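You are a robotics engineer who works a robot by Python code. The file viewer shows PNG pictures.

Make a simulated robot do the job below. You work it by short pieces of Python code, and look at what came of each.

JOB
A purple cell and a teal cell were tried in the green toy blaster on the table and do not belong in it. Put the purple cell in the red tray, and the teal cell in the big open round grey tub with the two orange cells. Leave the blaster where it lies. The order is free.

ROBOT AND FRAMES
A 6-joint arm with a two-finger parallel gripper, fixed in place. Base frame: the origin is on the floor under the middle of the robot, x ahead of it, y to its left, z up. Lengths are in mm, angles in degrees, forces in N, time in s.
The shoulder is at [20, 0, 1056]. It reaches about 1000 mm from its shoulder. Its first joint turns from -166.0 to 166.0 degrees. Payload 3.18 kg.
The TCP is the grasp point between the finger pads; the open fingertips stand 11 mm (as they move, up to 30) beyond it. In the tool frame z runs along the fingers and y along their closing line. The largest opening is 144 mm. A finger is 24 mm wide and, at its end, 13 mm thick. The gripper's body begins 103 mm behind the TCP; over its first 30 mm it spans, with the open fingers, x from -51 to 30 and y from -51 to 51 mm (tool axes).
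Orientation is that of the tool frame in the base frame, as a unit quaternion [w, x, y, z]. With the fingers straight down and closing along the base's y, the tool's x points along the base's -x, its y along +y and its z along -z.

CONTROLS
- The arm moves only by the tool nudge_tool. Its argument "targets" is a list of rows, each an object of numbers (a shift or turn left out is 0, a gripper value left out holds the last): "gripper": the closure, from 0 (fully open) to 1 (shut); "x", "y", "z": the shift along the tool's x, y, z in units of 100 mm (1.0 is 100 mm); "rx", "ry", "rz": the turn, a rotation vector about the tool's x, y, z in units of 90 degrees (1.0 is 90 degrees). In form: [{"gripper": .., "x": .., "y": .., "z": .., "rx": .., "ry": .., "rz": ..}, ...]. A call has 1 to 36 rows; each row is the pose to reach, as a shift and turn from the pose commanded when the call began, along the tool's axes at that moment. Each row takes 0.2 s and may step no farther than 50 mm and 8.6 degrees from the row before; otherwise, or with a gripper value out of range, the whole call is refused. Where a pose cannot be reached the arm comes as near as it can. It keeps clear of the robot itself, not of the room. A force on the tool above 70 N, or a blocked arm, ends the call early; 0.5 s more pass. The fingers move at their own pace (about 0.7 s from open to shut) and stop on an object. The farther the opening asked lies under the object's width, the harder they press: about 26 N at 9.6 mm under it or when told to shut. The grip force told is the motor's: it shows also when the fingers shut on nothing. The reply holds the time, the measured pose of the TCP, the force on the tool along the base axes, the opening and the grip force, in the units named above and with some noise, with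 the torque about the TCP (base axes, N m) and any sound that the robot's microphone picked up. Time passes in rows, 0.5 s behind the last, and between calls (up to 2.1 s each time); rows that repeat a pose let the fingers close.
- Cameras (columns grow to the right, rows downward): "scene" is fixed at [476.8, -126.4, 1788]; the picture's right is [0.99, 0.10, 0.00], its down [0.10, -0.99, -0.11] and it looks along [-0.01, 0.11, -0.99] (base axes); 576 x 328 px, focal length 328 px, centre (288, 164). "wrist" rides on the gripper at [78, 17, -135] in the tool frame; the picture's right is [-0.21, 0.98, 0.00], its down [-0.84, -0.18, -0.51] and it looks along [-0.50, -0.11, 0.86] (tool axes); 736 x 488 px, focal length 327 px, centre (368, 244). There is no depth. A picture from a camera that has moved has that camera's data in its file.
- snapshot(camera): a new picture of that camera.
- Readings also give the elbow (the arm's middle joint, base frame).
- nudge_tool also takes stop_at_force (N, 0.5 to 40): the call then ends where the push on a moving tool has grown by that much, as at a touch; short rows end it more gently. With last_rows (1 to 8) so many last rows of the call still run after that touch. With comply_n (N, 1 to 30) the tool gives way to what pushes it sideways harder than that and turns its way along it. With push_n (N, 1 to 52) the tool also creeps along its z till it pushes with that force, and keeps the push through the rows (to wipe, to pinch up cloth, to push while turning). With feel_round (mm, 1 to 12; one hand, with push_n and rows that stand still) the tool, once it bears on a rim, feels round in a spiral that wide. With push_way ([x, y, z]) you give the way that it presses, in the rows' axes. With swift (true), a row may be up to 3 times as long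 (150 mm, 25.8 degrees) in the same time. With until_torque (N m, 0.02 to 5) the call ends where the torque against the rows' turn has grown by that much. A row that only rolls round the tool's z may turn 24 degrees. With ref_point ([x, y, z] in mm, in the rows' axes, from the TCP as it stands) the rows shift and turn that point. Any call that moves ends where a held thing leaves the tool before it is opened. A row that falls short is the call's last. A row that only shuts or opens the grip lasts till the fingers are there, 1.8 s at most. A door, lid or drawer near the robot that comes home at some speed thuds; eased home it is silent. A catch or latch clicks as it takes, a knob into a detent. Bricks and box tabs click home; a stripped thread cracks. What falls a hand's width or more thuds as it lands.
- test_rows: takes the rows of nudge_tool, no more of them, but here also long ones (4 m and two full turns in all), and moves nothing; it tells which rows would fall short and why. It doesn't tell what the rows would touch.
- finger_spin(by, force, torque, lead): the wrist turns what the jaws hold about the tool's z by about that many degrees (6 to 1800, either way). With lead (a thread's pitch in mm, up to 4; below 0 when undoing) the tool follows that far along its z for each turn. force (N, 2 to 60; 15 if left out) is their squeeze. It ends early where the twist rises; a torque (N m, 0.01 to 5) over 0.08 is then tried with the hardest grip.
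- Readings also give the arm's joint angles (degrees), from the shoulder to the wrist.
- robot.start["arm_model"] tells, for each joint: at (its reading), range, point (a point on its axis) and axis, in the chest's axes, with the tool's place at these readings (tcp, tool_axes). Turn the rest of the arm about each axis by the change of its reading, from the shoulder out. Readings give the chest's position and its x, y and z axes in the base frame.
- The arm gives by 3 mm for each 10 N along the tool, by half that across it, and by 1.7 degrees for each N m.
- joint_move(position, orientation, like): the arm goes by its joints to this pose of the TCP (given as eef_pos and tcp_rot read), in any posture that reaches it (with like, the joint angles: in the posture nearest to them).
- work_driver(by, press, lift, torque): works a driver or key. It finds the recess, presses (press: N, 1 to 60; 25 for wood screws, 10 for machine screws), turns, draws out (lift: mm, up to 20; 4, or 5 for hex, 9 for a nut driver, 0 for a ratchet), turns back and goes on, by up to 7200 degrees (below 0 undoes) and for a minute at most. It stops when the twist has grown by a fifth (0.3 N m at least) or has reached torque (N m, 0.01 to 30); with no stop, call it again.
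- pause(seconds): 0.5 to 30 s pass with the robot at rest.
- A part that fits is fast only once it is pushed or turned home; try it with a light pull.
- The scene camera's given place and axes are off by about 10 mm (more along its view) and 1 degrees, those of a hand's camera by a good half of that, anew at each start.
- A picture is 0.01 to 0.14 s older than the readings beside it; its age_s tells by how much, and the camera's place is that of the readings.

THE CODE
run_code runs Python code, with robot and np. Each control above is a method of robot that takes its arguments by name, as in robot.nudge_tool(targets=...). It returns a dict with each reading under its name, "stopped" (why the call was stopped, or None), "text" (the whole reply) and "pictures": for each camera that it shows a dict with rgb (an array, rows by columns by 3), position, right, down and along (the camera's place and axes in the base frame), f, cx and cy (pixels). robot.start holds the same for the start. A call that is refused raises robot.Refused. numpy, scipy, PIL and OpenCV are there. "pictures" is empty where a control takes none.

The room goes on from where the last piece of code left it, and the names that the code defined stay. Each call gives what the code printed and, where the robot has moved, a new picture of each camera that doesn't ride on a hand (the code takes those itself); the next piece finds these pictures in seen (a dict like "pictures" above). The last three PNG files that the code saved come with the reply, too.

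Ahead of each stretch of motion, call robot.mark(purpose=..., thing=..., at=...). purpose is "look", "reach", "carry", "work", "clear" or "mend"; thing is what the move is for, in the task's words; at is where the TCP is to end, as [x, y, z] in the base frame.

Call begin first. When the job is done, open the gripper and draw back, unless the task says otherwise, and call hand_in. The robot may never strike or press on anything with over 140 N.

Request:
begin()

```text
The code runs in /workdir/runs/start0.
time: 0.0
eef_pos: [215.2, 288.2, 969.3]
tcp_rot: [0.0, 0.0, 1.0, 0.001]
ft_force: [-1.0, 0.4, -0.6]
torque: [0.04, -0.01, -0.02]
width: 143.5
grip_force: 0.1
joint angles: [-55.9, 6.1, 0.0, 128.3, 0.0, 45.5, 55.9]
elbow: [64.1, 66.0, 1443.1]
chest position: [-0.2, 0.1, 1055.8]
chest axes: [[1.0, 0.0, 0.0], [0.0, 1.0, 0.0], [0.0, 0.0, 1.0]]
at 0 s; pictures: scene
```

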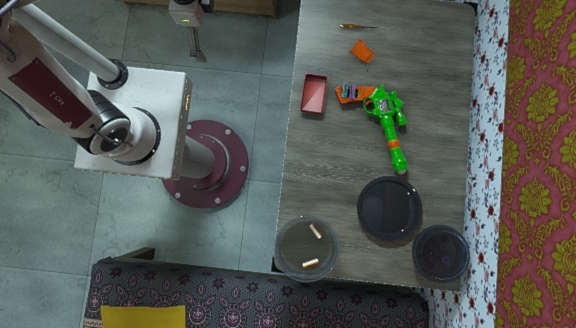

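```python
from PIL import Image
import cv2, json
print({k:v for k,v in robot.start.items() if k not in('pictures',)})
p=robot.start['pictures']['scene']
print({k:v for k,v in p.items() if k!='rgb'})
im=Image.fromarray(p['rgb'])
im.crop((270,0,490,300)).resize((880,1200),Image.BICUBIC).save('a.png')
im.crop((295,60,425,140)).resize((1300,800),Image.BICUBIC).save('b.png')
r=robot.snapshot(camera='wrist')
w=r['pictures']['wrist']
print({k:v for k,v in w.items() if k!='rgb'})
Image.fromarray(w['rgb']).save('c.png')
```

```text
{'stopped': None, 'text': 'time: 0.0\neef_pos: [215.2, 288.2, 969.3]\ntcp_rot: [0.0, 0.0, 1.0, 0.001]\nft_force: [-1.0, 0.4, -0.6]\ntorque: [0.04, -0.01, -0.02]\nwidth: 143.5\ngrip_force: 0.1\njoint angles: [-55.9, 6.1, 0.0, 128.3, 0.0, 45.5, 55.9]\nelbow: [64.1, 66.0, 1443.1]\nchest position: [-0.2, 0.1, 1055.8]\nchest axes: [[1.0, 0.0, 0.0], [0.0, 1.0, 0.0], [0.0, 0.0, 1.0]]', 'time': 0.0, 'eef_pos': [215.2, 288.2, 969.3], 'tcp_rot': [0.0, 0.0, 1.0, 0.001], 'ft_force': [-1.0, 0.4, -0.6], 'torque': [0.04, -0.01, -0.02], 'width': 143.5, 'grip_force': 0.1, 'joint angles': [-55.9, 6.1, 0.0, 128.3, 0.0, 45.5, 55.9], 'elbow': [64.1, 66.0, 1443.1], 'chest position': [-0.2, 0.1, 1055.8], 'chest axes': [[1.0, 0.0, 0.0], [0.0, 1.0, 0.0], [0.0, 0.0, 1.0]], 'arm_model': {'at': [-55.94, 6.11, 0.0, 128.28, 0.03, 45.52, 55.94], 'range': [[-164.0, 164.0], [-84.0, 118.0], [0.0, 0.0], [2.0, 147.0], [-164.0, 164.0], [-115.0, 55.0], [-172.0, 172.0]], 'point': [[20.0, 0.0, -168.4], [20.0, 0.0, 0.0], [27.0, 10.4, 117.4], [64.8, 66.2, 387.2], [122.9, 152.2, 339.2], [214.4, 287.7, 179.1], [214.5, 287.8, 109.1]], 'axis': [[0.0, 0.0, -1.0], [-0.8285, 0.56, 0.0], [0.0, 0.0, 0.0], [-0.8285, 0.56, 0.0], [0.4002, 0.592, -0.6996], [-0.8283, 0.5603, 0.0004], [0.0005, 0.0014, -1.0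]], 'slides': [False, False, False, False, False, False, False], 'tcp': [214.6, 288.0, -86.9], 'tool_axes': [[-1.0, 0.0003, -0.0005], [0.0003, 1.0, 0.0014], [0.0005, 0.0014, -1.0]]}}
{'position': array([ 476.8, -126.4, 1788. ]), 'right': array([0.9947, 0.1031, 0.    ]), 'down': array([ 0.1025, -0.9889, -0.1074]), 'along': array([-0.0111,  0.1068, -0.9942]), 'f': 328.2, 'cx': 288.0, 'cy': 164.0, 'age_s': 0.048}
{'position': array([ 136.6,  306.1, 1105.2]), 'right': array([2.083e-01, 9.781e-01, 5.000e-04]), 'down': array([ 0.8424, -0.1796,  0.5081]), 'along': array([ 0.497 , -0.1054, -0.8614]), 'f': 326.6, 'cx': 368.0, 'cy': 244.0, 'age_s': 0.05}
at 0 s; pictures: a.png, b.png, c.png
```

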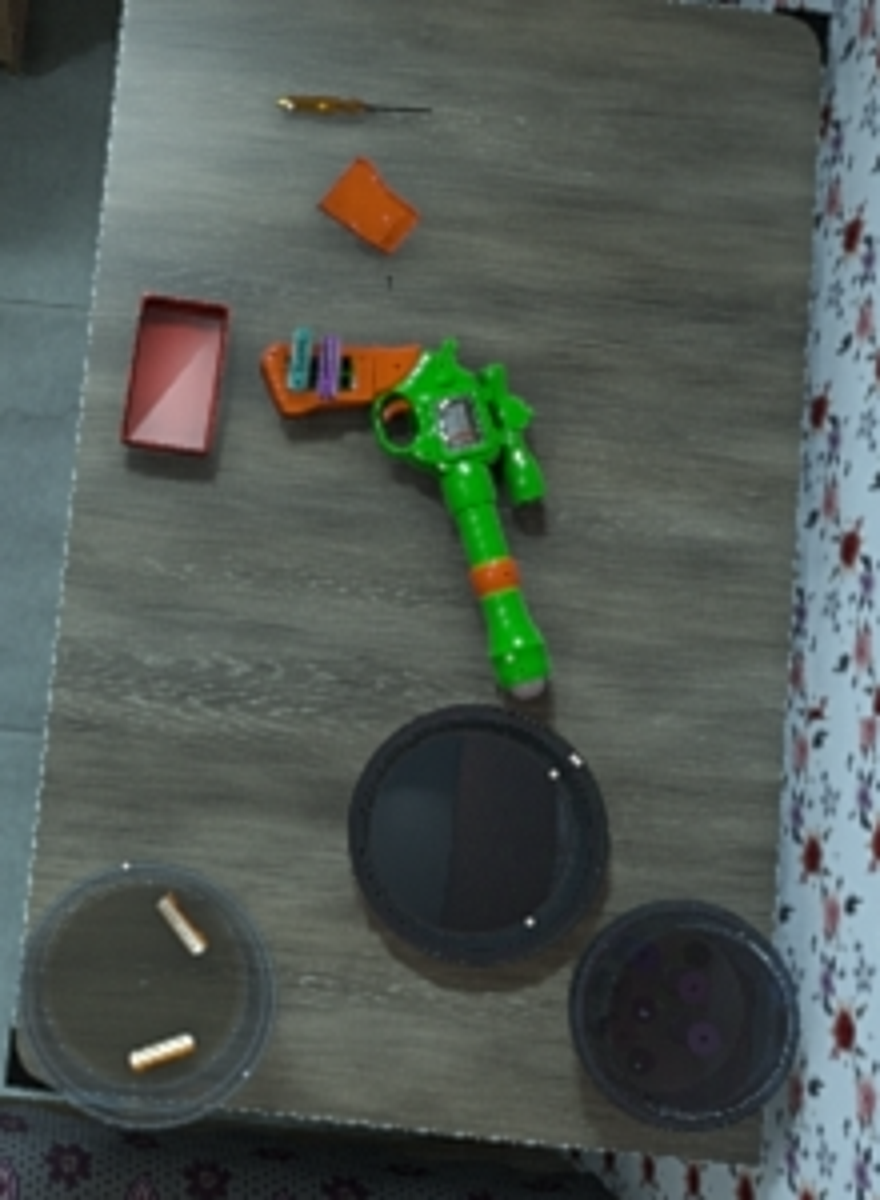

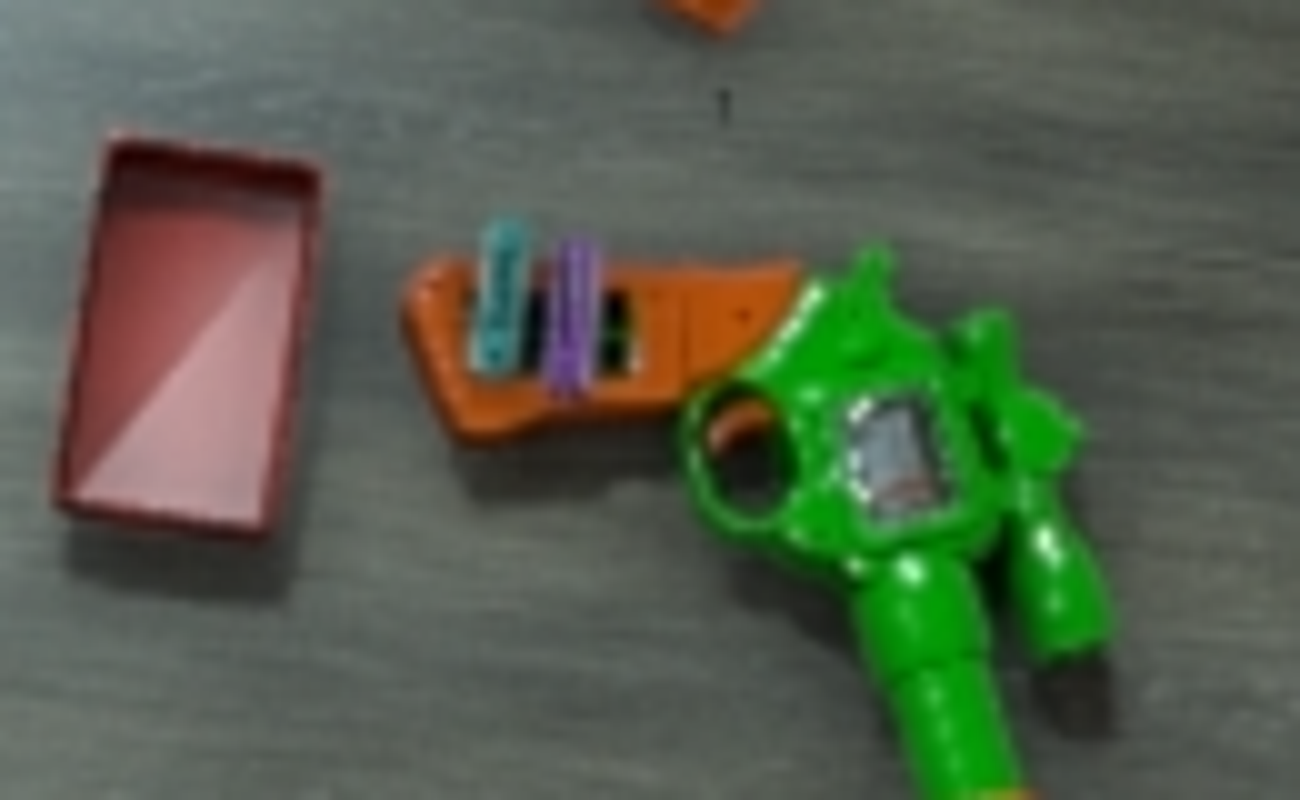

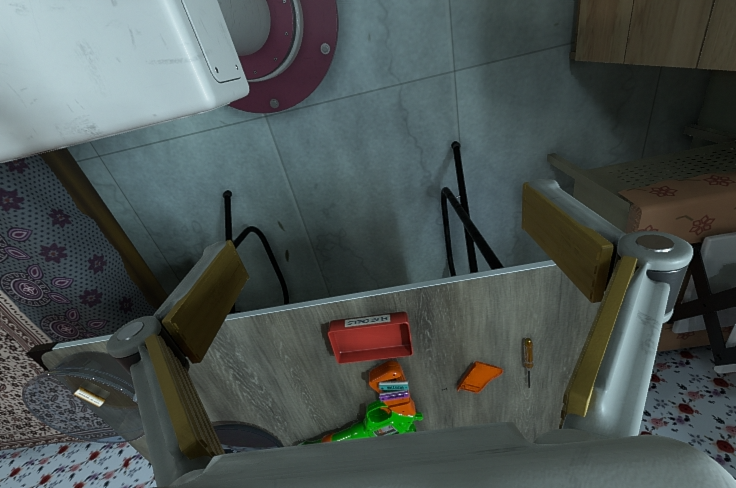

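```python
S0=p; W0=w
def ray(c,u,v):
    d=c['along']+c['right']*(u-c['cx'])/c['f']+c['down']*(v-c['cy'])/c['f']
    return np.array(c['position'],float), d/np.linalg.norm(d)
def tri(*obs):
    A=np.zeros((3,3));b=np.zeros(3);R=[]
    for c,u,v in obs:
        o,d=ray(c,u,v);M=np.eye(3)-np.outer(d,d);A+=M;b+=M@o;R.append((M,o))
    x=np.linalg.solve(A,b)
    return x,[np.linalg.norm(M@(x-o)) for M,o in R]
def onz(c,u,v,z):
    o,d=ray(c,u,v);return o+d*(z-o[2])/d[2]
def proj(c,X):
    d=np.array(X,float)-c['position'];z=d@c['along']
    return np.array([c['cx']+c['f']*(d@c['right'])/z,c['cy']+c['f']*(d@c['down'])/z])
def crop(c,box,s,name):
    Image.fromarray(c['rgb']).crop(box).resize(((box[2]-box[0])*s,(box[3]-box[1])*s),Image.BICUBIC).save(name)
crop(W0,(315,300,555,450),6,'a.png')
crop(W0,(0,320,200,470),6,'b.png')
```

```text
at 0 s; pictures: a.png, b.png
```

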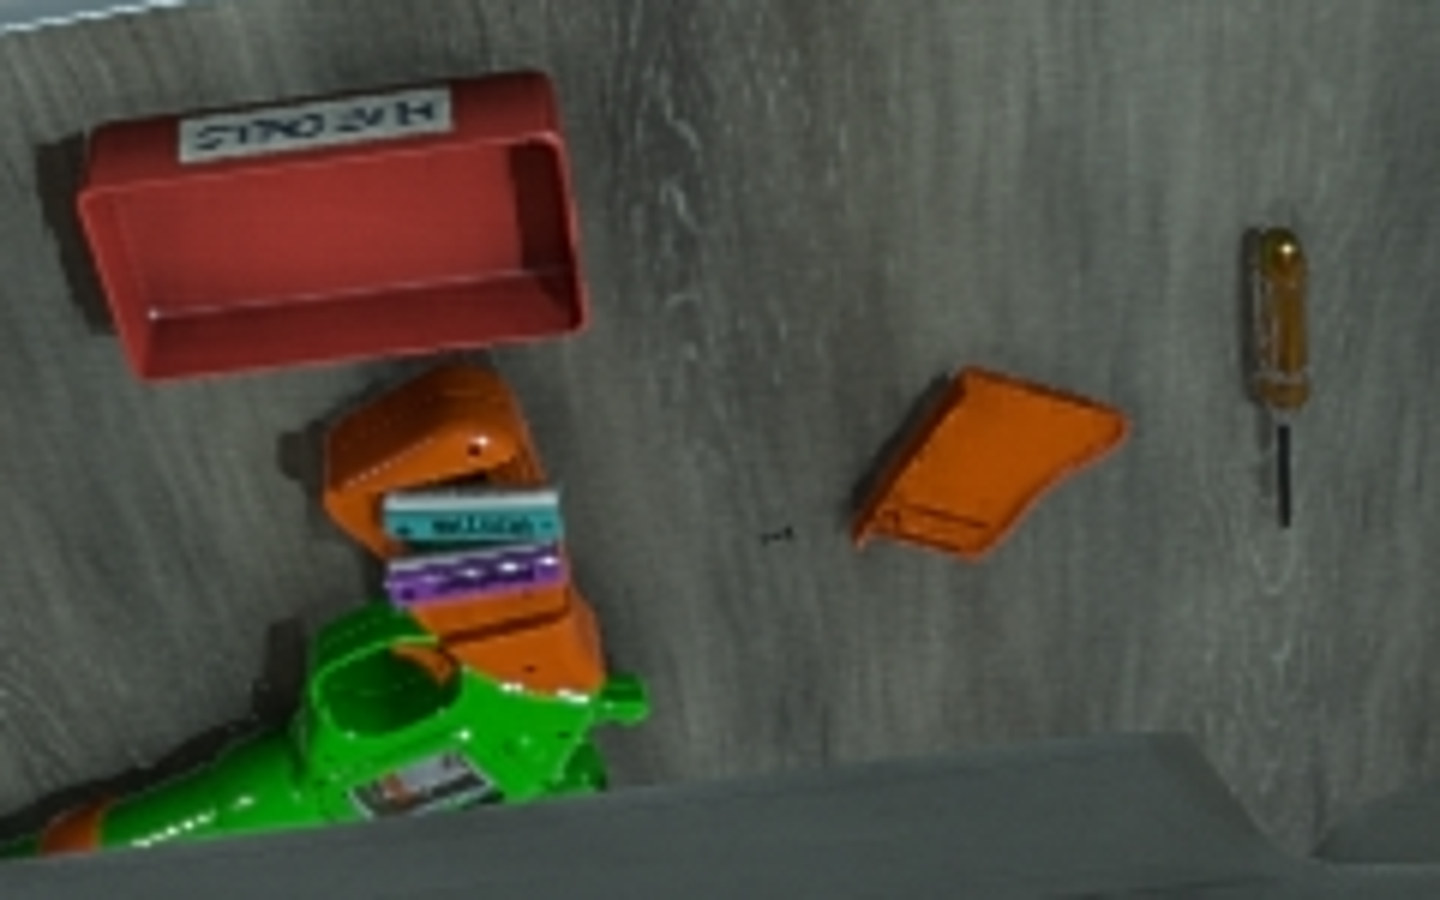

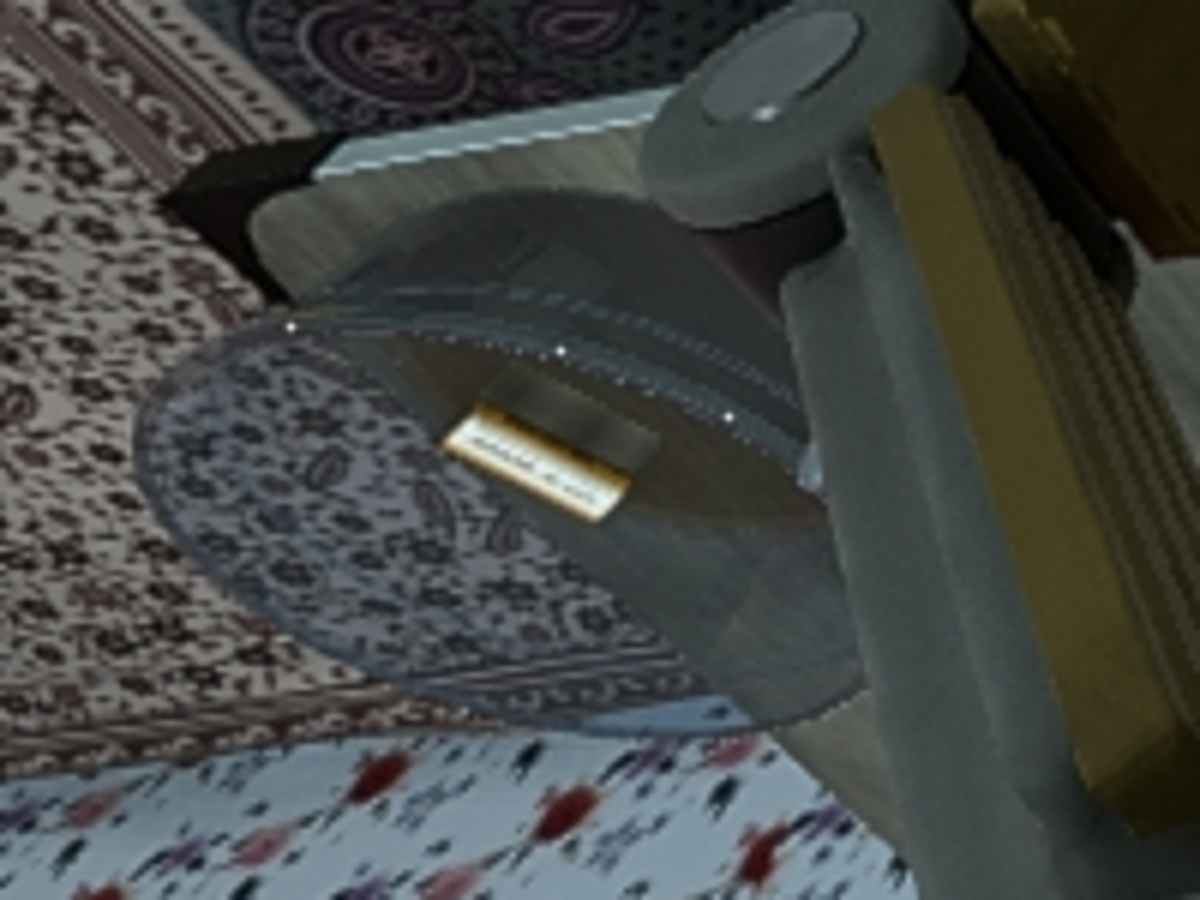

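```python
def sa(x,y): return (S0,270+x/4,y/4)
def sb(x,y): return (S0,295+x/10,60+y/10)
def wa(x,y): return (W0,315+x/6,300+y/6)
def wb(x,y): return (W0,x/6,320+y/6)
np.set_printoptions(precision=1,suppress=True)
for n,a,b in [('screw',sb(724,106),wa(778,536)),('driver tip',sa(430,110),wa(1285,527)),('driver butt',sa(277,103),wa(1283,228)),
 ('tray NW',sb(112,135),wa(558,135)),('tray NE',sb(326,160),wa(587,328)),('tray SE',sb(270,540),wa(143,380)),('tray SW',sb(52,510),wa(80,195)),
 ('teal N',sb(508,220),wa(560,515)),('teal S',sb(492,378),wa(385,518)),('purple N',sb(577,237),wa(560,568)),('purple S',sb(566,398),wa(388,585)),
 ('orange',sa(162,1052),wb(537,462)),('hole',sb(744,315),wa(529,668))]:
    x,e=tri(a,b);print(n,x,np.array(e))
```

```text
screw [699.6 333.1 716.7] [0.1 0.1]
driver tip [720.9 486.1 721.9] [0.6 0.6]
driver butt [590.6 481.  719.7] [0.1 0.1]
tray NW [494.  291.9 740.8] [0.1 0.1]
tray NE [564.9 289.7 741.7] [0.5 0.5]
tray SE [560.2 163.9 739. ] [3. 3.]
tray SW [488.3 166.2 739.3] [2.8 2.8]
teal N [625.  271.7 753.1] [0. 0.]
teal S [625.5 221.3 745.7] [0.6 0.6]
purple N [647.8 268.2 753.5] [0.1 0.1]
purple S [649.8 216.6 749.5] [1.3 1.3]
orange [ 569.  -316.2  726.5] [1.4 1.4]
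hole [705.7 250.8 745.4] [0.3 0.3]
at 0 s; pictures: none, as the robot has not moved
```

```python
from scipy.spatial.transform import Rotation as Rot, Slerp
def q2R(q): return Rot.from_quat([q[1],q[2],q[3],q[0]])
RD=Rot.from_matrix(np.array([[-1,0,0],[0,1,0],[0,0,-1.]]))
cmd={'p':np.array([214.8,288.1,969.1]),'R':q2R([0,0,1,0.0007]),'g':0.0}
def mkrows(poses):
    rows=[];Ri=cmd['R'].inv()
    for P,R,g in poses:
        d=Ri.apply(np.array(P)-cmd['p'])/100; rv=(Ri*R).as_rotvec(degrees=True)/90
        rows.append(dict(gripper=float(np.clip(g,0,1)),x=float(d[0]),y=float(d[1]),z=float(d[2]),rx=float(rv[0]),ry=float(rv[1]),rz=float(rv[2])))
    return rows
def ease(t): return 0.5-0.5*np.cos(np.pi*t)
def line(P,R=None,g=None,n=8,via=None):
    R=cmd['R'] if R is None else R; g=cmd['g'] if g is None else g
    sl=Slerp([0,1],Rot.concatenate([cmd['R'],R]));out=[]
    pts=[cmd['p']]+[np.array(v,float) for v in (via or [])]+[np.array(P,float)]
    for i in range(1,n+1):
        s=float(np.clip(ease(i/n),0,1));q=list(pts)
        while len(q)>1:q=[a*(1-s)+b*s for a,b in zip(q[:-1],q[1:])]
        out.append((q[0],sl(s),cmd['g']+(g-cmd['g'])*s))
    return out
def run(poses,**k):
    r=robot.nudge_tool(targets=mkrows(poses),**k)
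    if r['stopped'] is None:
        cmd['p'],cmd['R'],cmd['g']=np.array(poses[-1][0],float),poses[-1][1],poses[-1][2]
    else:
        cmd['p'],cmd['R']=np.array(r['eef_pos']),q2R(r['tcp_rot'])
    print(r['text']);return r
def snap(cam='wrist'):
    return robot.snapshot(camera=cam)['pictures'][cam]
T=[610,248,865]
ps=line(T,RD,0.5,n=15,via=[[450,265,950]])
print(robot.test_rows(targets=mkrows(ps))['text'])
robot.mark(purpose='reach',thing='purple cell',at=T)
r=run(ps)
W1=snap();Image.fromarray(W1['rgb']).save('a.png');print({k:v for k,v in W1.items() if k!='rgb'})
c=proj(W1,[637,245,750]).astype(int);print(c)
crop(W1,(c[0]-70,c[1]-55,c[0]+70,c[1]+55),9,'b.png')
```

```text
would fall short: row 13, 14, 15 (row 13: joint 5 at its end (1 is at the shoulder); short by 20.0 mm and 1.0 degrees; no clear posture reaches the last pose from here; it does with the tool turned by [15.0, 0.0, 0.0] degrees about the base axes)
time: 3.1
eef_pos: [577.5, 252.4, 879.0]
tcp_rot: [0.002, -0.001, 1.0, 0.004]
ft_force: [0.4, -0.5, 0.1]
torque: [-0.01, -0.02, 0.02]
width: 74.5
grip_force: 0.0
joint angles: [-24.2, 46.0, 0.0, 78.2, 0.3, 55.5, 24.0]
elbow: [301.5, 126.3, 1300.2]
out of reach, approached as far as the arm can: row 13 (row 13: joint 5 at its end (1 is at the shoulder); short by 20.0 mm and 1.0 degrees)
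joints allow a turn about the tool's z of: [140.0, -190.0]
chest position: [-0.2, 0.1, 1055.8]
chest axes: [[1.0, 0.0, 0.0], [0.0, 1.0, 0.0], [0.0, 0.0, 1.0]]
{'position': array([ 499.9,  268.4, 1016. ]), 'right': array([0.2, 1. , 0. ]), 'down': array([ 0.8, -0.2,  0.5]), 'along': array([ 0.5, -0.1, -0.9]), 'f': 326.6, 'cx': 368.0, 'cy': 244.0, 'age_s': 0.038}
[371 226]
at 3 s; pictures: scene, a.png, b.png
```

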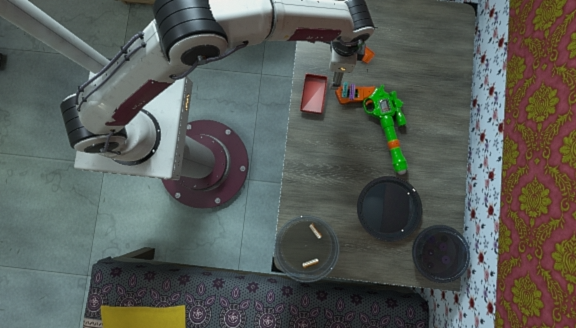

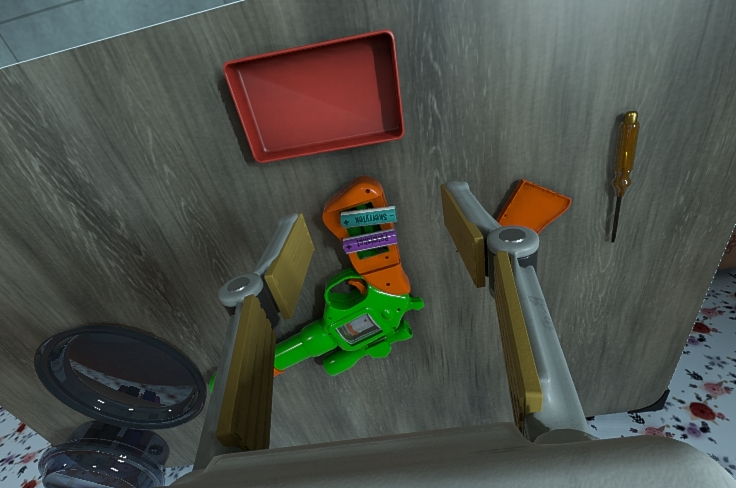

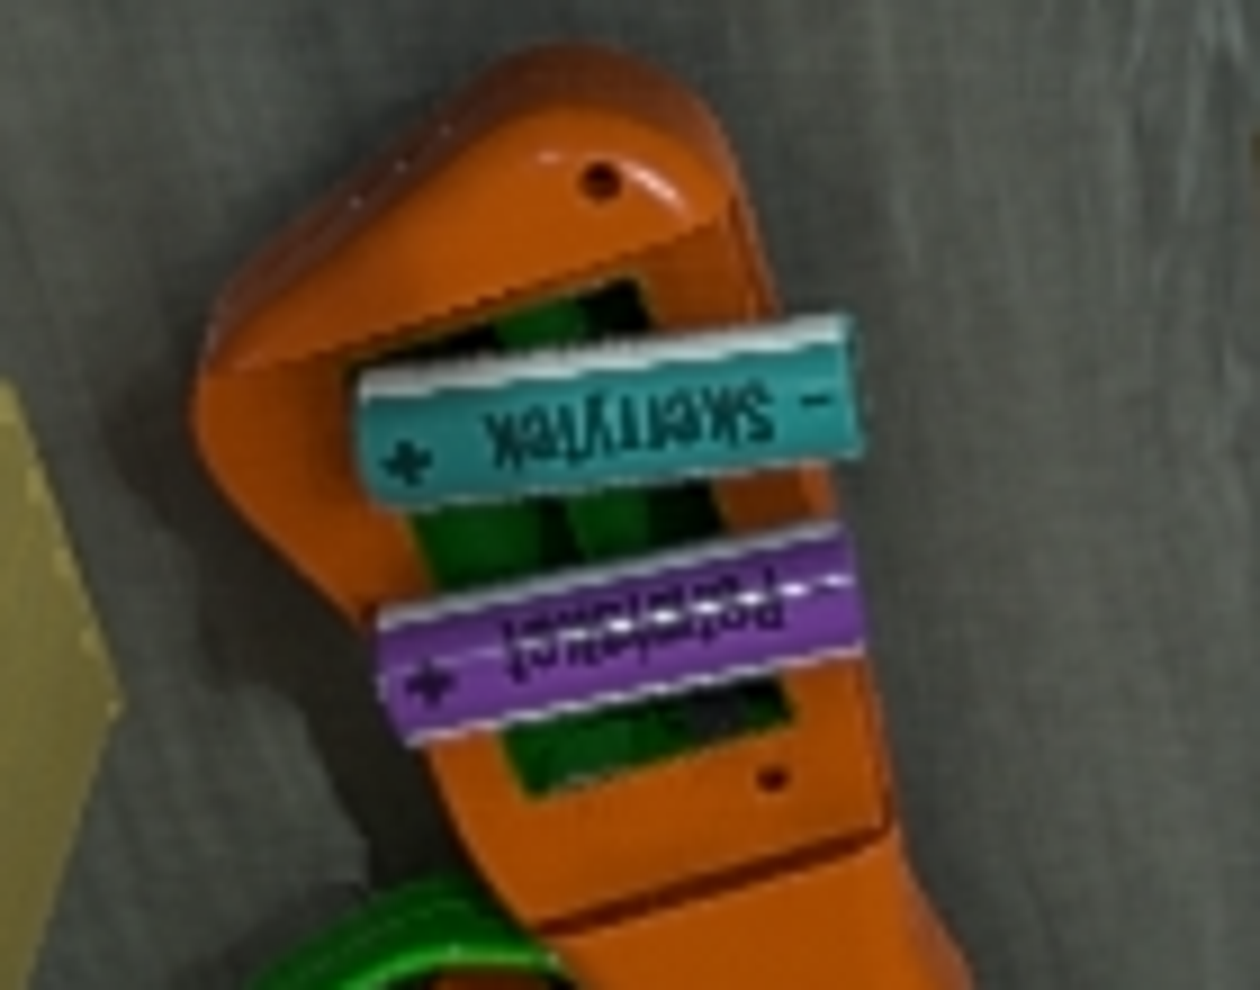

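```python
print(r['stopped'],cmd)
from scipy.optimize import least_squares
AM=robot.start['arm_model'];CH=np.array([0,0,1056.])
def fk(q):
    P=np.array(AM['tcp'],float);R=Rot.from_matrix(np.array(AM['tool_axes']).T)
    for i in range(6,-1,-1):
        ax=np.array(AM['axis'][i],float)
        if np.linalg.norm(ax)<.5: continue
        Q=Rot.from_rotvec(ax/np.linalg.norm(ax)*np.radians(q[i]-AM['at'][i]));o=np.array(AM['point'][i])
        P=o+Q.apply(P-o);R=Q*R
    return P+CH,R
def ik(P,R,q0=None):
    q0=np.array(q0 if q0 is not None else r['joint angles'],float);idx=[0,1,3,4,5,6]
    def f(x):
        q=q0.copy();q[idx]=x;a,b=fk(q);return np.r_[a-P,(b*R.inv()).as_rotvec()*300]
    s=least_squares(f,q0[idx]);q=q0.copy();q[idx]=s.x;return q
print(fk(r['joint angles'])[0])
for P in [(650,243,770),(650,243,800),(650,243,830),(625,245,770),(625,245,820),(527,228,750),(527,228,830),(540,-270,760),(540,-270,880),(560,0,880)]:
    print(P,ik(np.array(P),RD))
def w1(x,y): return (W1,301+x/9,171+y/9)
for n,*o in [('teal N',sb(508,220),wa(560,515),w1(858,385)),('teal S',sb(492,378),wa(385,518),w1(370,443)),('purple N',sb(577,237),wa(560,568),w1(852,585)),('purple S',sb(566,398),wa(388,585),w1(390,680)),
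  ('teal +',wa(403,531),w1(407,463)),('teal -',wa(546,524),w1(816,403)),('purple +',wa(408,595),w1(429,686)),('hole1',wa(474,451),w1(601,181)),('hole',sb(744,315),wa(529,668),(W1,388.5,285))]:
    x,e=tri(*o);print(n,x,np.array(e))
```

```text
None {'p': array([610., 248., 865.]), 'R': Rotation.from_matrix(array([[-1.,  0.,  0.],
                            [ 0.,  1.,  0.],
                            [ 0.,  0., -1.]])), 'g': 0.5}
[576.8 251.4 878.3]
(650, 243, 770) [-21.1  64.9   0.   58.3   0.   56.8  21.1]
(650, 243, 800) [-21.1  62.3   0.   58.4   0.   59.3  21.1]
(650, 243, 830) [-21.1  60.    0.   57.9   0.   62.1  21.1]
(625, 245, 770) [-22.   61.2   0.   66.6   0.   52.2  22.1]
(625, 245, 820) [-22.   56.9   0.   66.5   0.   56.7  22.1]
(527, 228, 750) [-24.2  51.6   0.   93.5   0.   34.8  24.2]
(527, 228, 830) [-24.2  43.4   0.   93.5   0.   43.1  24.2]
(540, -270, 760) [ 27.4  53.6   0.   86.2   0.   40.2 -27.4]
(540, -270, 880) [ 27.4  42.7   0.   84.6   0.   52.7 -27.4]
(560, 0, 880) [-0.  37.   0.  95.9  0.  47.1  0. ]
teal N [625.8 270.9 753.6] [1.1 1.2 2.1]
teal S [625.9 220.7 746.3] [0.7 1.1 1.4]
purple N [648.1 267.1 754.3] [0.8 1.5 2.1]
purple S [650.7 216.2 750.1] [1.8 1.5 1.8]
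teal + [628.8 224.8 748.8] [1.5 1.5]
teal - [629.6 266.1 751.8] [1. 1.]
purple + [653.  221.4 752.3] [1.6 1.6]
hole1 [605.4 249.8 743.4] [1.4 1.4]
hole [706.4 249.8 747. ] [1.1 2.  2.8]
at 3 s; pictures: none, as the robot has not moved
```

```python
def tile(items,name):
    ims=[Image.fromarray(c['rgb']).crop(b).resize(((b[2]-b[0])*s,(b[3]-b[1])*s),Image.BICUBIC) for c,b,s in items]
    o=Image.new('RGB',(sum(i.width for i in ims),max(i.height for i in ims)));x=0
    for i in ims:o.paste(i,(x,0));x+=i.width
    a=(255*(np.array(o)/255.)**0.7).astype(np.uint8);Image.fromarray(a).save(name)
tile([(W0,(150,230,270,370),6),(W0,(510,170,630,310),6)],'a.png')
tile([(W1,(230,200,330,330),7),(W1,(420,170,520,300),7)],'b.png')
S1=seen['scene'];crop(S1,(300,20,400,120),10,'c.png')
```

```text
at 3 s; pictures: a.png, b.png, c.png
```

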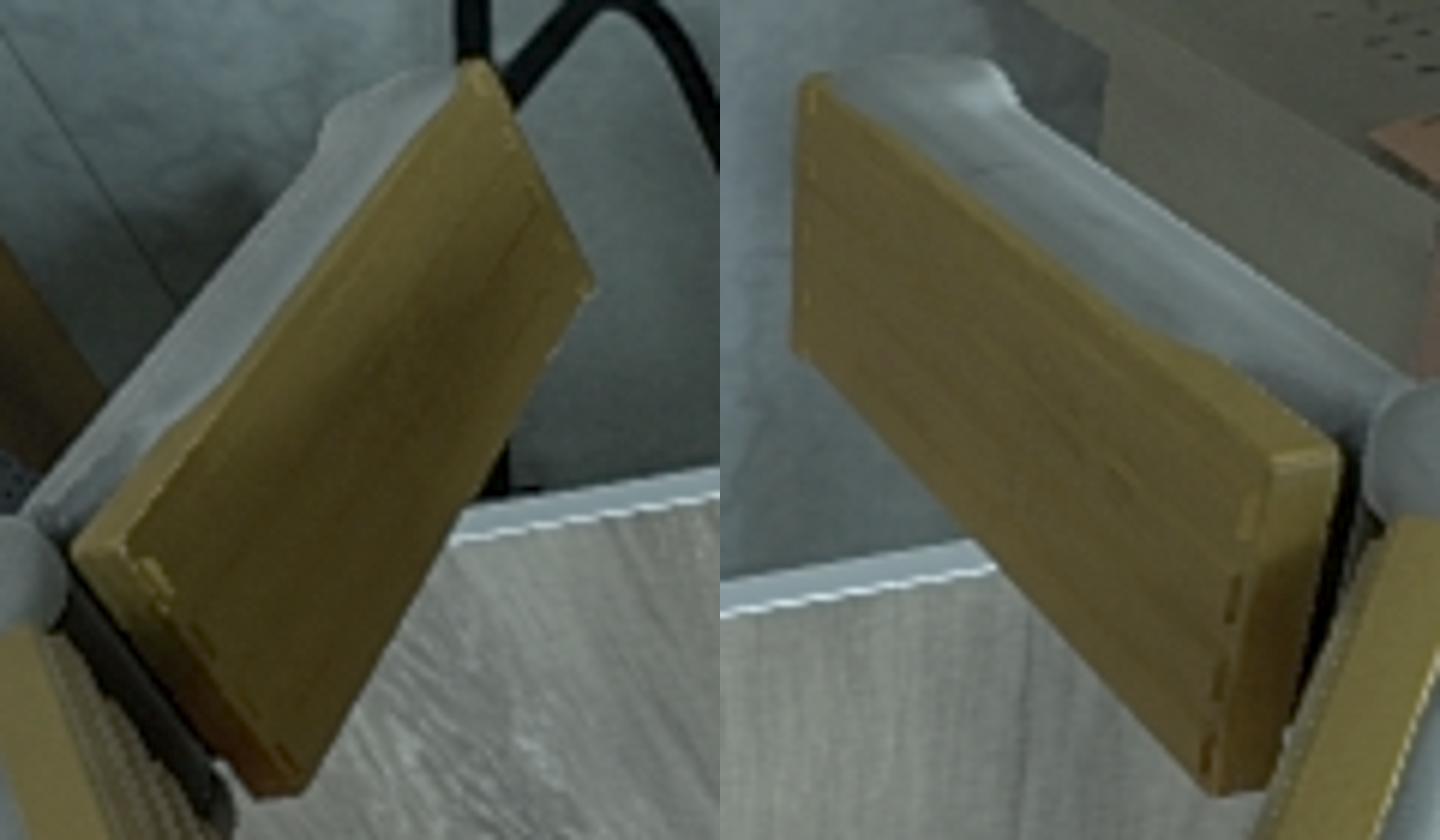

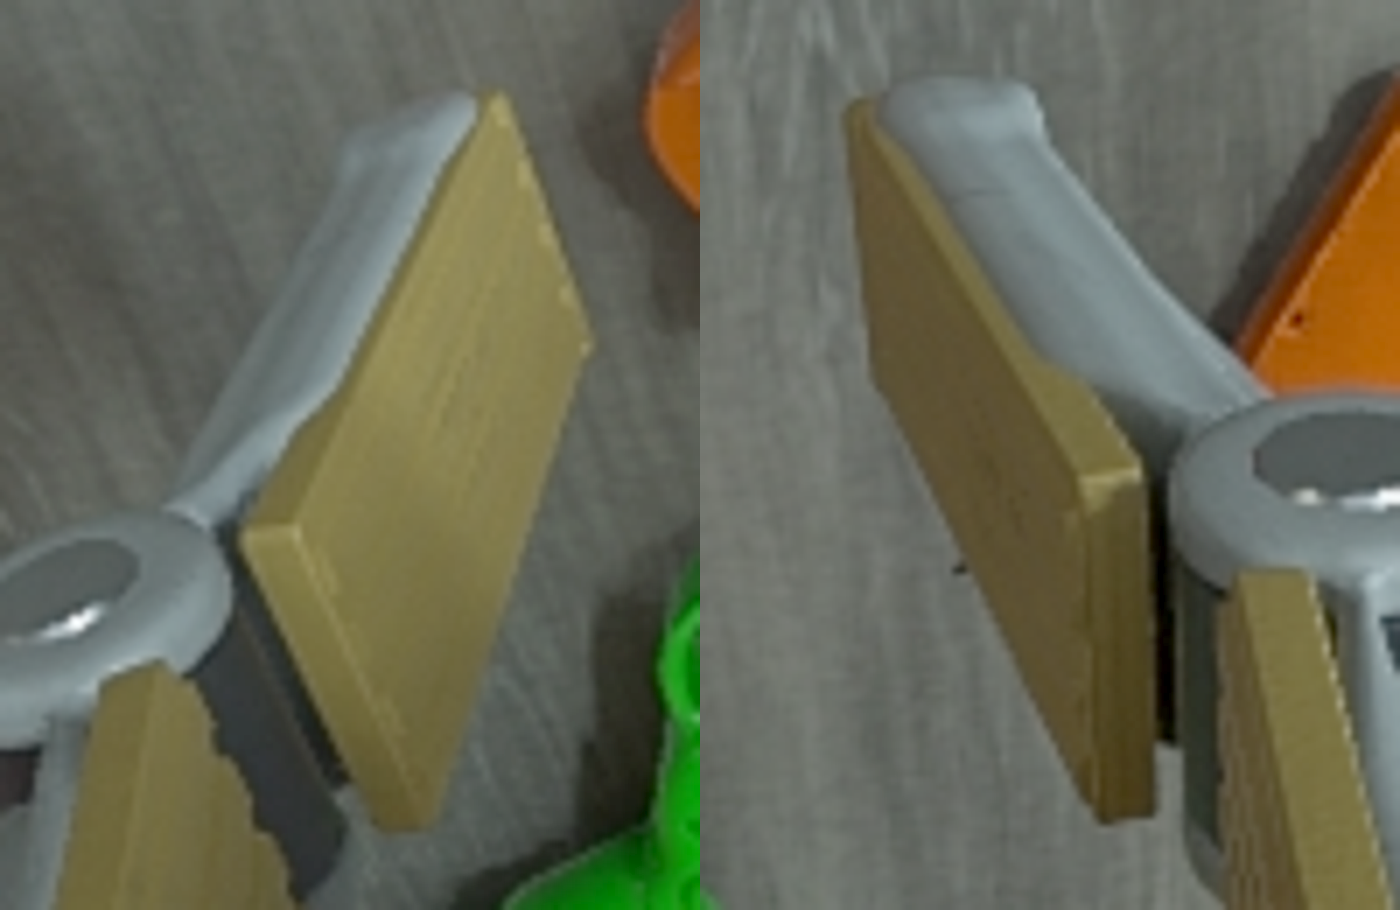

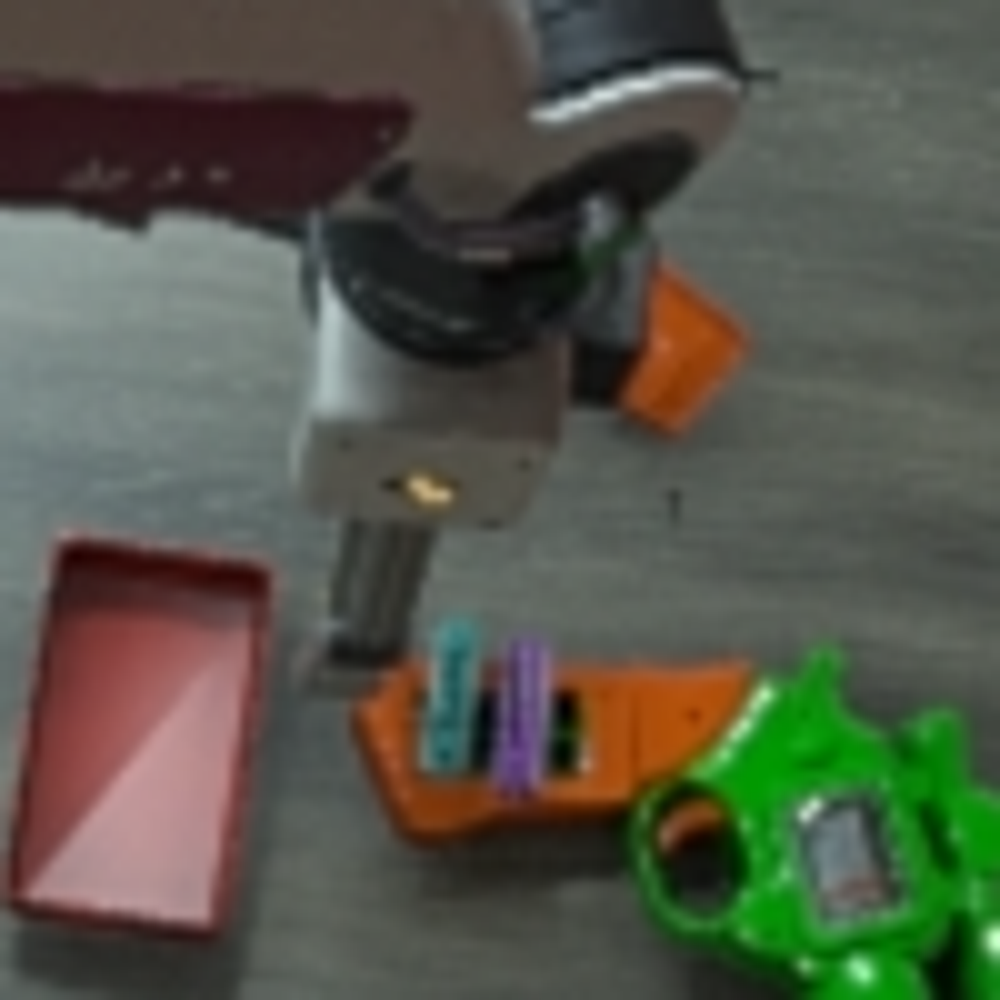

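```python
def intool(c,P,R):
    Ri=R.inv();return dict(position=Ri.apply(c['position']-np.array(P)),right=Ri.apply(c['right']),down=Ri.apply(c['down']),along=Ri.apply(c['along']),f=c['f'],cx=c['cx'],cy=c['cy'])
C0=intool(W0,robot.start['eef_pos'],q2R(robot.start['tcp_rot']));C1=intool(W1,r['eef_pos'],q2R(r['tcp_rot']))
with np.printoptions(precision=4): print(C0,C1)
def ony(c,u,v,y):
    o,d=ray(c,u,v);return o+d*(y-o[1])/d[1]
pads={143.5:([(150+x/6,230+y/6) for x,y in [(486,60),(598,283),(126,551),(303,793)]],[(510+(x-720)/6,170+y/6) for x,y in [(800,78),(792,352),(1272,458),(1212,797)]]),
74.5:([(230+x/7,200+y/7) for x,y in [(502,90),(595,345),(298,528),(428,828)]],[(420+(x-700)/7,170+y/7) for x,y in [(845,105),(872,383),(1080,478),(1098,824)]])}
for wd,(L,Rr) in pads.items():
    for a,b in zip(L,Rr):
        # solve for the midpoint with both rays
        o,d1=ray(C0,*a);_,d2=ray(C0,*b)
        t=np.linalg.lstsq(np.c_[-d1,d2],np.array([0,wd,0]),rcond=None)[0]
        print(wd,o+d1*t[0],o+d2*t[1],'mid',o+(d1*t[0]+d2*t[1])/2)
```

```text
{'position': array([  78.6   ,   18.1718, -135.8639]), 'right': array([-0.2083,  0.9781,  0.0015]), 'down': array([-0.8424, -0.1786, -0.5085]), 'along': array([-0.497 , -0.1071,  0.8612]), 'f': 326.6, 'cx': 368.0, 'cy': 244.0} {'position': array([  77.0184,   17.2513, -137.1762]), 'right': array([-0.2095,  0.9778, -0.0006]), 'down': array([-0.842 , -0.1807, -0.5084]), 'along': array([-0.4972, -0.1059,  0.8612]), 'f': 326.6, 'cx': 368.0, 'cy': 244.0}
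143.5 [ 12.7 -66.8   7.1] [13.  76.7  7.2] mid [12.9  4.9  7.2]
143.5 [-11.2 -66.7   7.4] [-11.2  76.8   7.3] mid [-11.2   5.    7.3]
143.5 [ 13.1 -66.5 -51.2] [ 13.9  77.  -50.6] mid [ 13.5   5.2 -50.9]
143.5 [ -8.9 -66.6 -50.7] [ -8.9  76.9 -50.7] mid [ -8.9   5.2 -50.7]
74.5 [ 13.  -32.4  23.6] [13.2 42.1 23.6] mid [13.1  4.8 23.6]
74.5 [-11.1 -32.4  24.6] [-10.8  42.1  24.8] mid [-11.    4.8  24.7]
74.5 [ 15.5 -31.9 -36.8] [ 15.9  42.6 -36.6] mid [ 15.7   5.4 -36.7]
74.5 [ -6.3 -32.  -36.9] [ -6.2  42.5 -36.8] mid [ -6.2   5.3 -36.9]
at 3 s; pictures: none, as the robot has not moved
```

```python
print(robot.test_rows(targets=[dict(x=0)])['text'])
print(robot.test_rows(targets=[dict(x=-0.3)])['text'])
rs=[robot.snapshot(camera='wrist') for i in range(4)]
print([ (x.get('eef_pos'),x.get('tcp_rot')) for x in rs]); print(rs[0]['text'])
def lean(a,yaw=0,roll=0): return Rot.from_euler('z',yaw,degrees=True)*Rot.from_euler('x',roll,degrees=True)*Rot.from_euler('y',-a,degrees=True)*RD
print(lean(8).apply([0,0,1])*100)
for a in (4,6,8,10):
  for roll in (0,4):
    R=lean(a,2,roll)
    print(a,roll,[ik(np.array([650,237,z])-R.apply([0,0,29]),R)[5].round(1) for z in (745,760,785,800)])
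```

```text
every row is in reach
would fall short: row 1 (row 1: joint 5 at its end (1 is at the shoulder); short by 21.0 mm and 1.0 degrees; no clear posture reaches the last pose from here; it does with the tool turned by [15.0, 0.0, 0.0] degrees about the base axes)
[(None, None), (None, None), (None, None), (None, None)]
taken
[ 13.9   0.  -99. ]
4 0 [np.float64(48.9), np.float64(50.2), np.float64(52.4), np.float64(53.9)]
4 4 [np.float64(46.4), np.float64(47.7), np.float64(50.0), np.float64(51.4)]
6 0 [np.float64(45.1), np.float64(46.4), np.float64(48.7), np.float64(50.2)]
6 4 [np.float64(42.6), np.float64(43.9), np.float64(46.2), np.float64(47.7)]
8 0 [np.float64(41.5), np.float64(42.8), np.float64(45.1), np.float64(46.6)]
8 4 [np.float64(38.9), np.float64(40.2), np.float64(42.6), np.float64(44.0)]
10 0 [np.float64(37.9), np.float64(39.2), np.float64(41.5), np.float64(43.0)]
10 4 [np.float64(35.3), np.float64(36.6), np.float64(38.9), np.float64(40.4)]
at 3 s; pictures: scene
```

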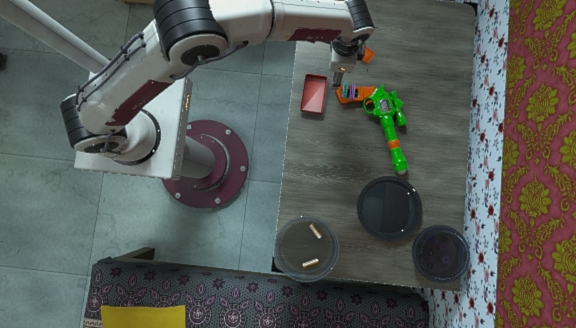

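```python
pos=np.mean([x['pictures']['wrist']['position'] for x in rs]+[W1['position']],0);print(pos,[x['pictures']['wrist']['position'] for x in rs])
cmd['p']=np.array([577.4,252.0,879.2]);cmd['R']=q2R(r['tcp_rot'])
def go(ps,**k):
    t=robot.test_rows(targets=mkrows(ps))['text']
    assert t.startswith('every row'),t
    return run(ps,**k)
R=lean(4,2.5);T=np.array([648,237,778])-R.apply([0,0,29])
robot.mark(purpose='reach',thing='purple cell',at=[648,237,775])
r=go(line(T,R,0.56,n=8,via=[[630,240,850]]))
def snapavg(n=5):
    L=[snap() for i in range(n)];c=dict(L[-1])
    for k in('position','right','down','along'):c[k]=np.mean([x[k] for x in L],0)
    c['rgb']=np.mean([x['rgb'] for x in L],0).round().astype(np.uint8);return c
W2=snapavg();r2=r;Image.fromarray(W2['rgb']).save('a.png');print(T)
c=proj(W2,[640,243,750]).astype(int);print(c)
crop(W2,(c[0]-80,c[1]-60,c[0]+80,c[1]+60),8,'b.png')
```

```text
[ 499.9  268.4 1016. ] [array([ 499.9,  268.4, 1016. ]), array([ 499.9,  268.4, 1016. ]), array([ 499.9,  268.4, 1016. ]), array([ 499.9,  268.4, 1016. ])]
time: 5.2
eef_pos: [646.9, 236.5, 807.2]
tcp_rot: [0.036, -0.023, 0.999, -0.002]
ft_force: [-0.5, -0.9, -0.2]
torque: [0.0, -0.01, 0.02]
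width: 64.5
grip_force: 0.1
joint angles: [-21.3, 57.8, 0.0, 67.2, -2.1, 51.1, 19.9]
elbow: [352.0, 126.5, 1233.3]
joints allow a turn about the tool's z of: [150.0, -190.0]
chest position: [-0.2, 0.1, 1055.8]
chest axes: [[1.0, 0.0, 0.0], [0.0, 1.0, 0.0], [0.0, 0.0, 1.0]]
[646.  236.9 806.9]
[377 177]
at 5 s; pictures: scene, a.png, b.png
```

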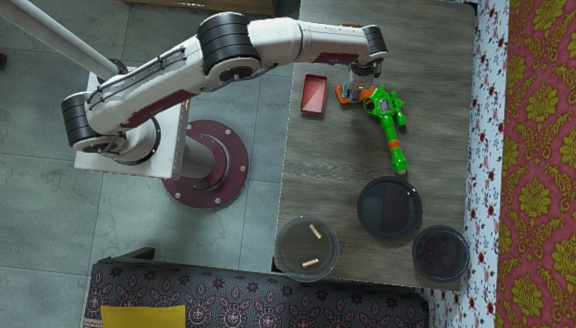

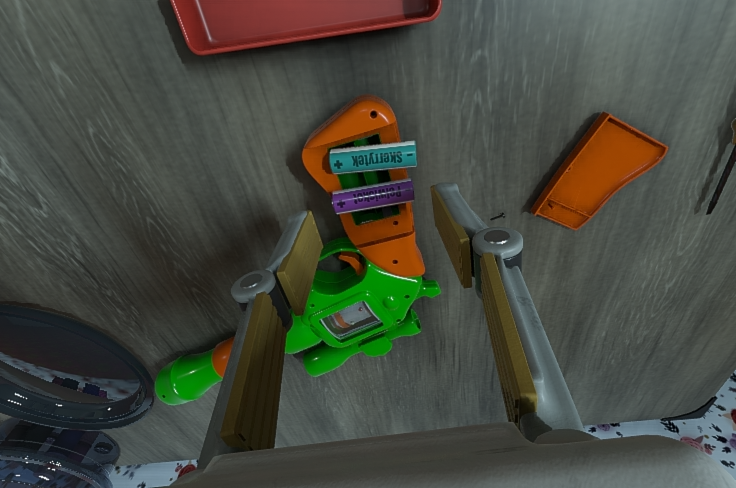

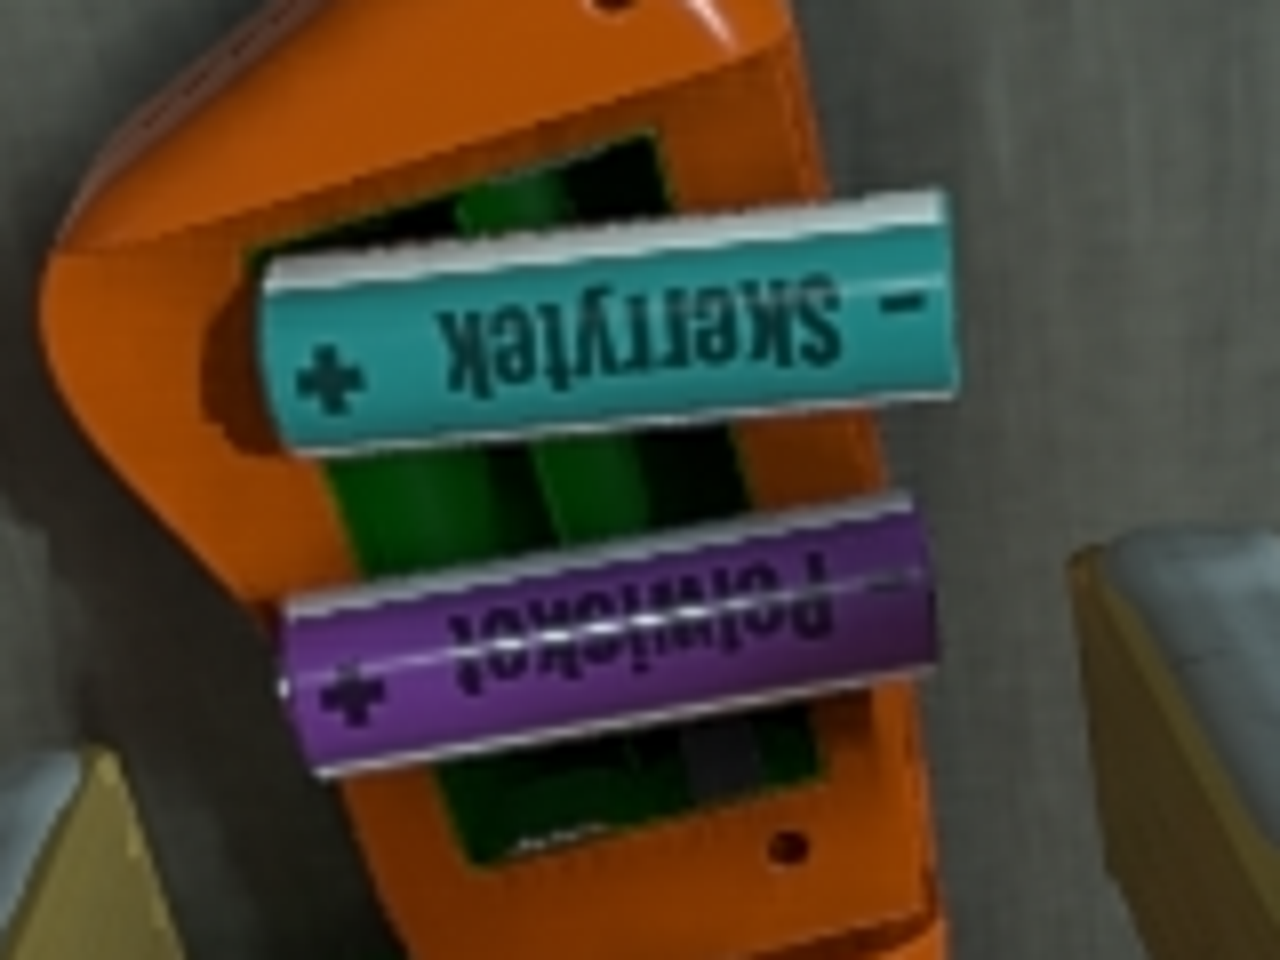

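```python
tile([(W1,(310,170,440,320),5),(W2,(290,85,450,310),4)],'a.png')
tile([(W1,(490,100,650,250),4),(W2,(480,100,736,240),3)],'b.png')
tile([(W2,(240,200,340,330),7),(W2,(410,170,510,300),7)],'c.png')
```

```text
at 5 s; pictures: a.png, b.png, c.png
```

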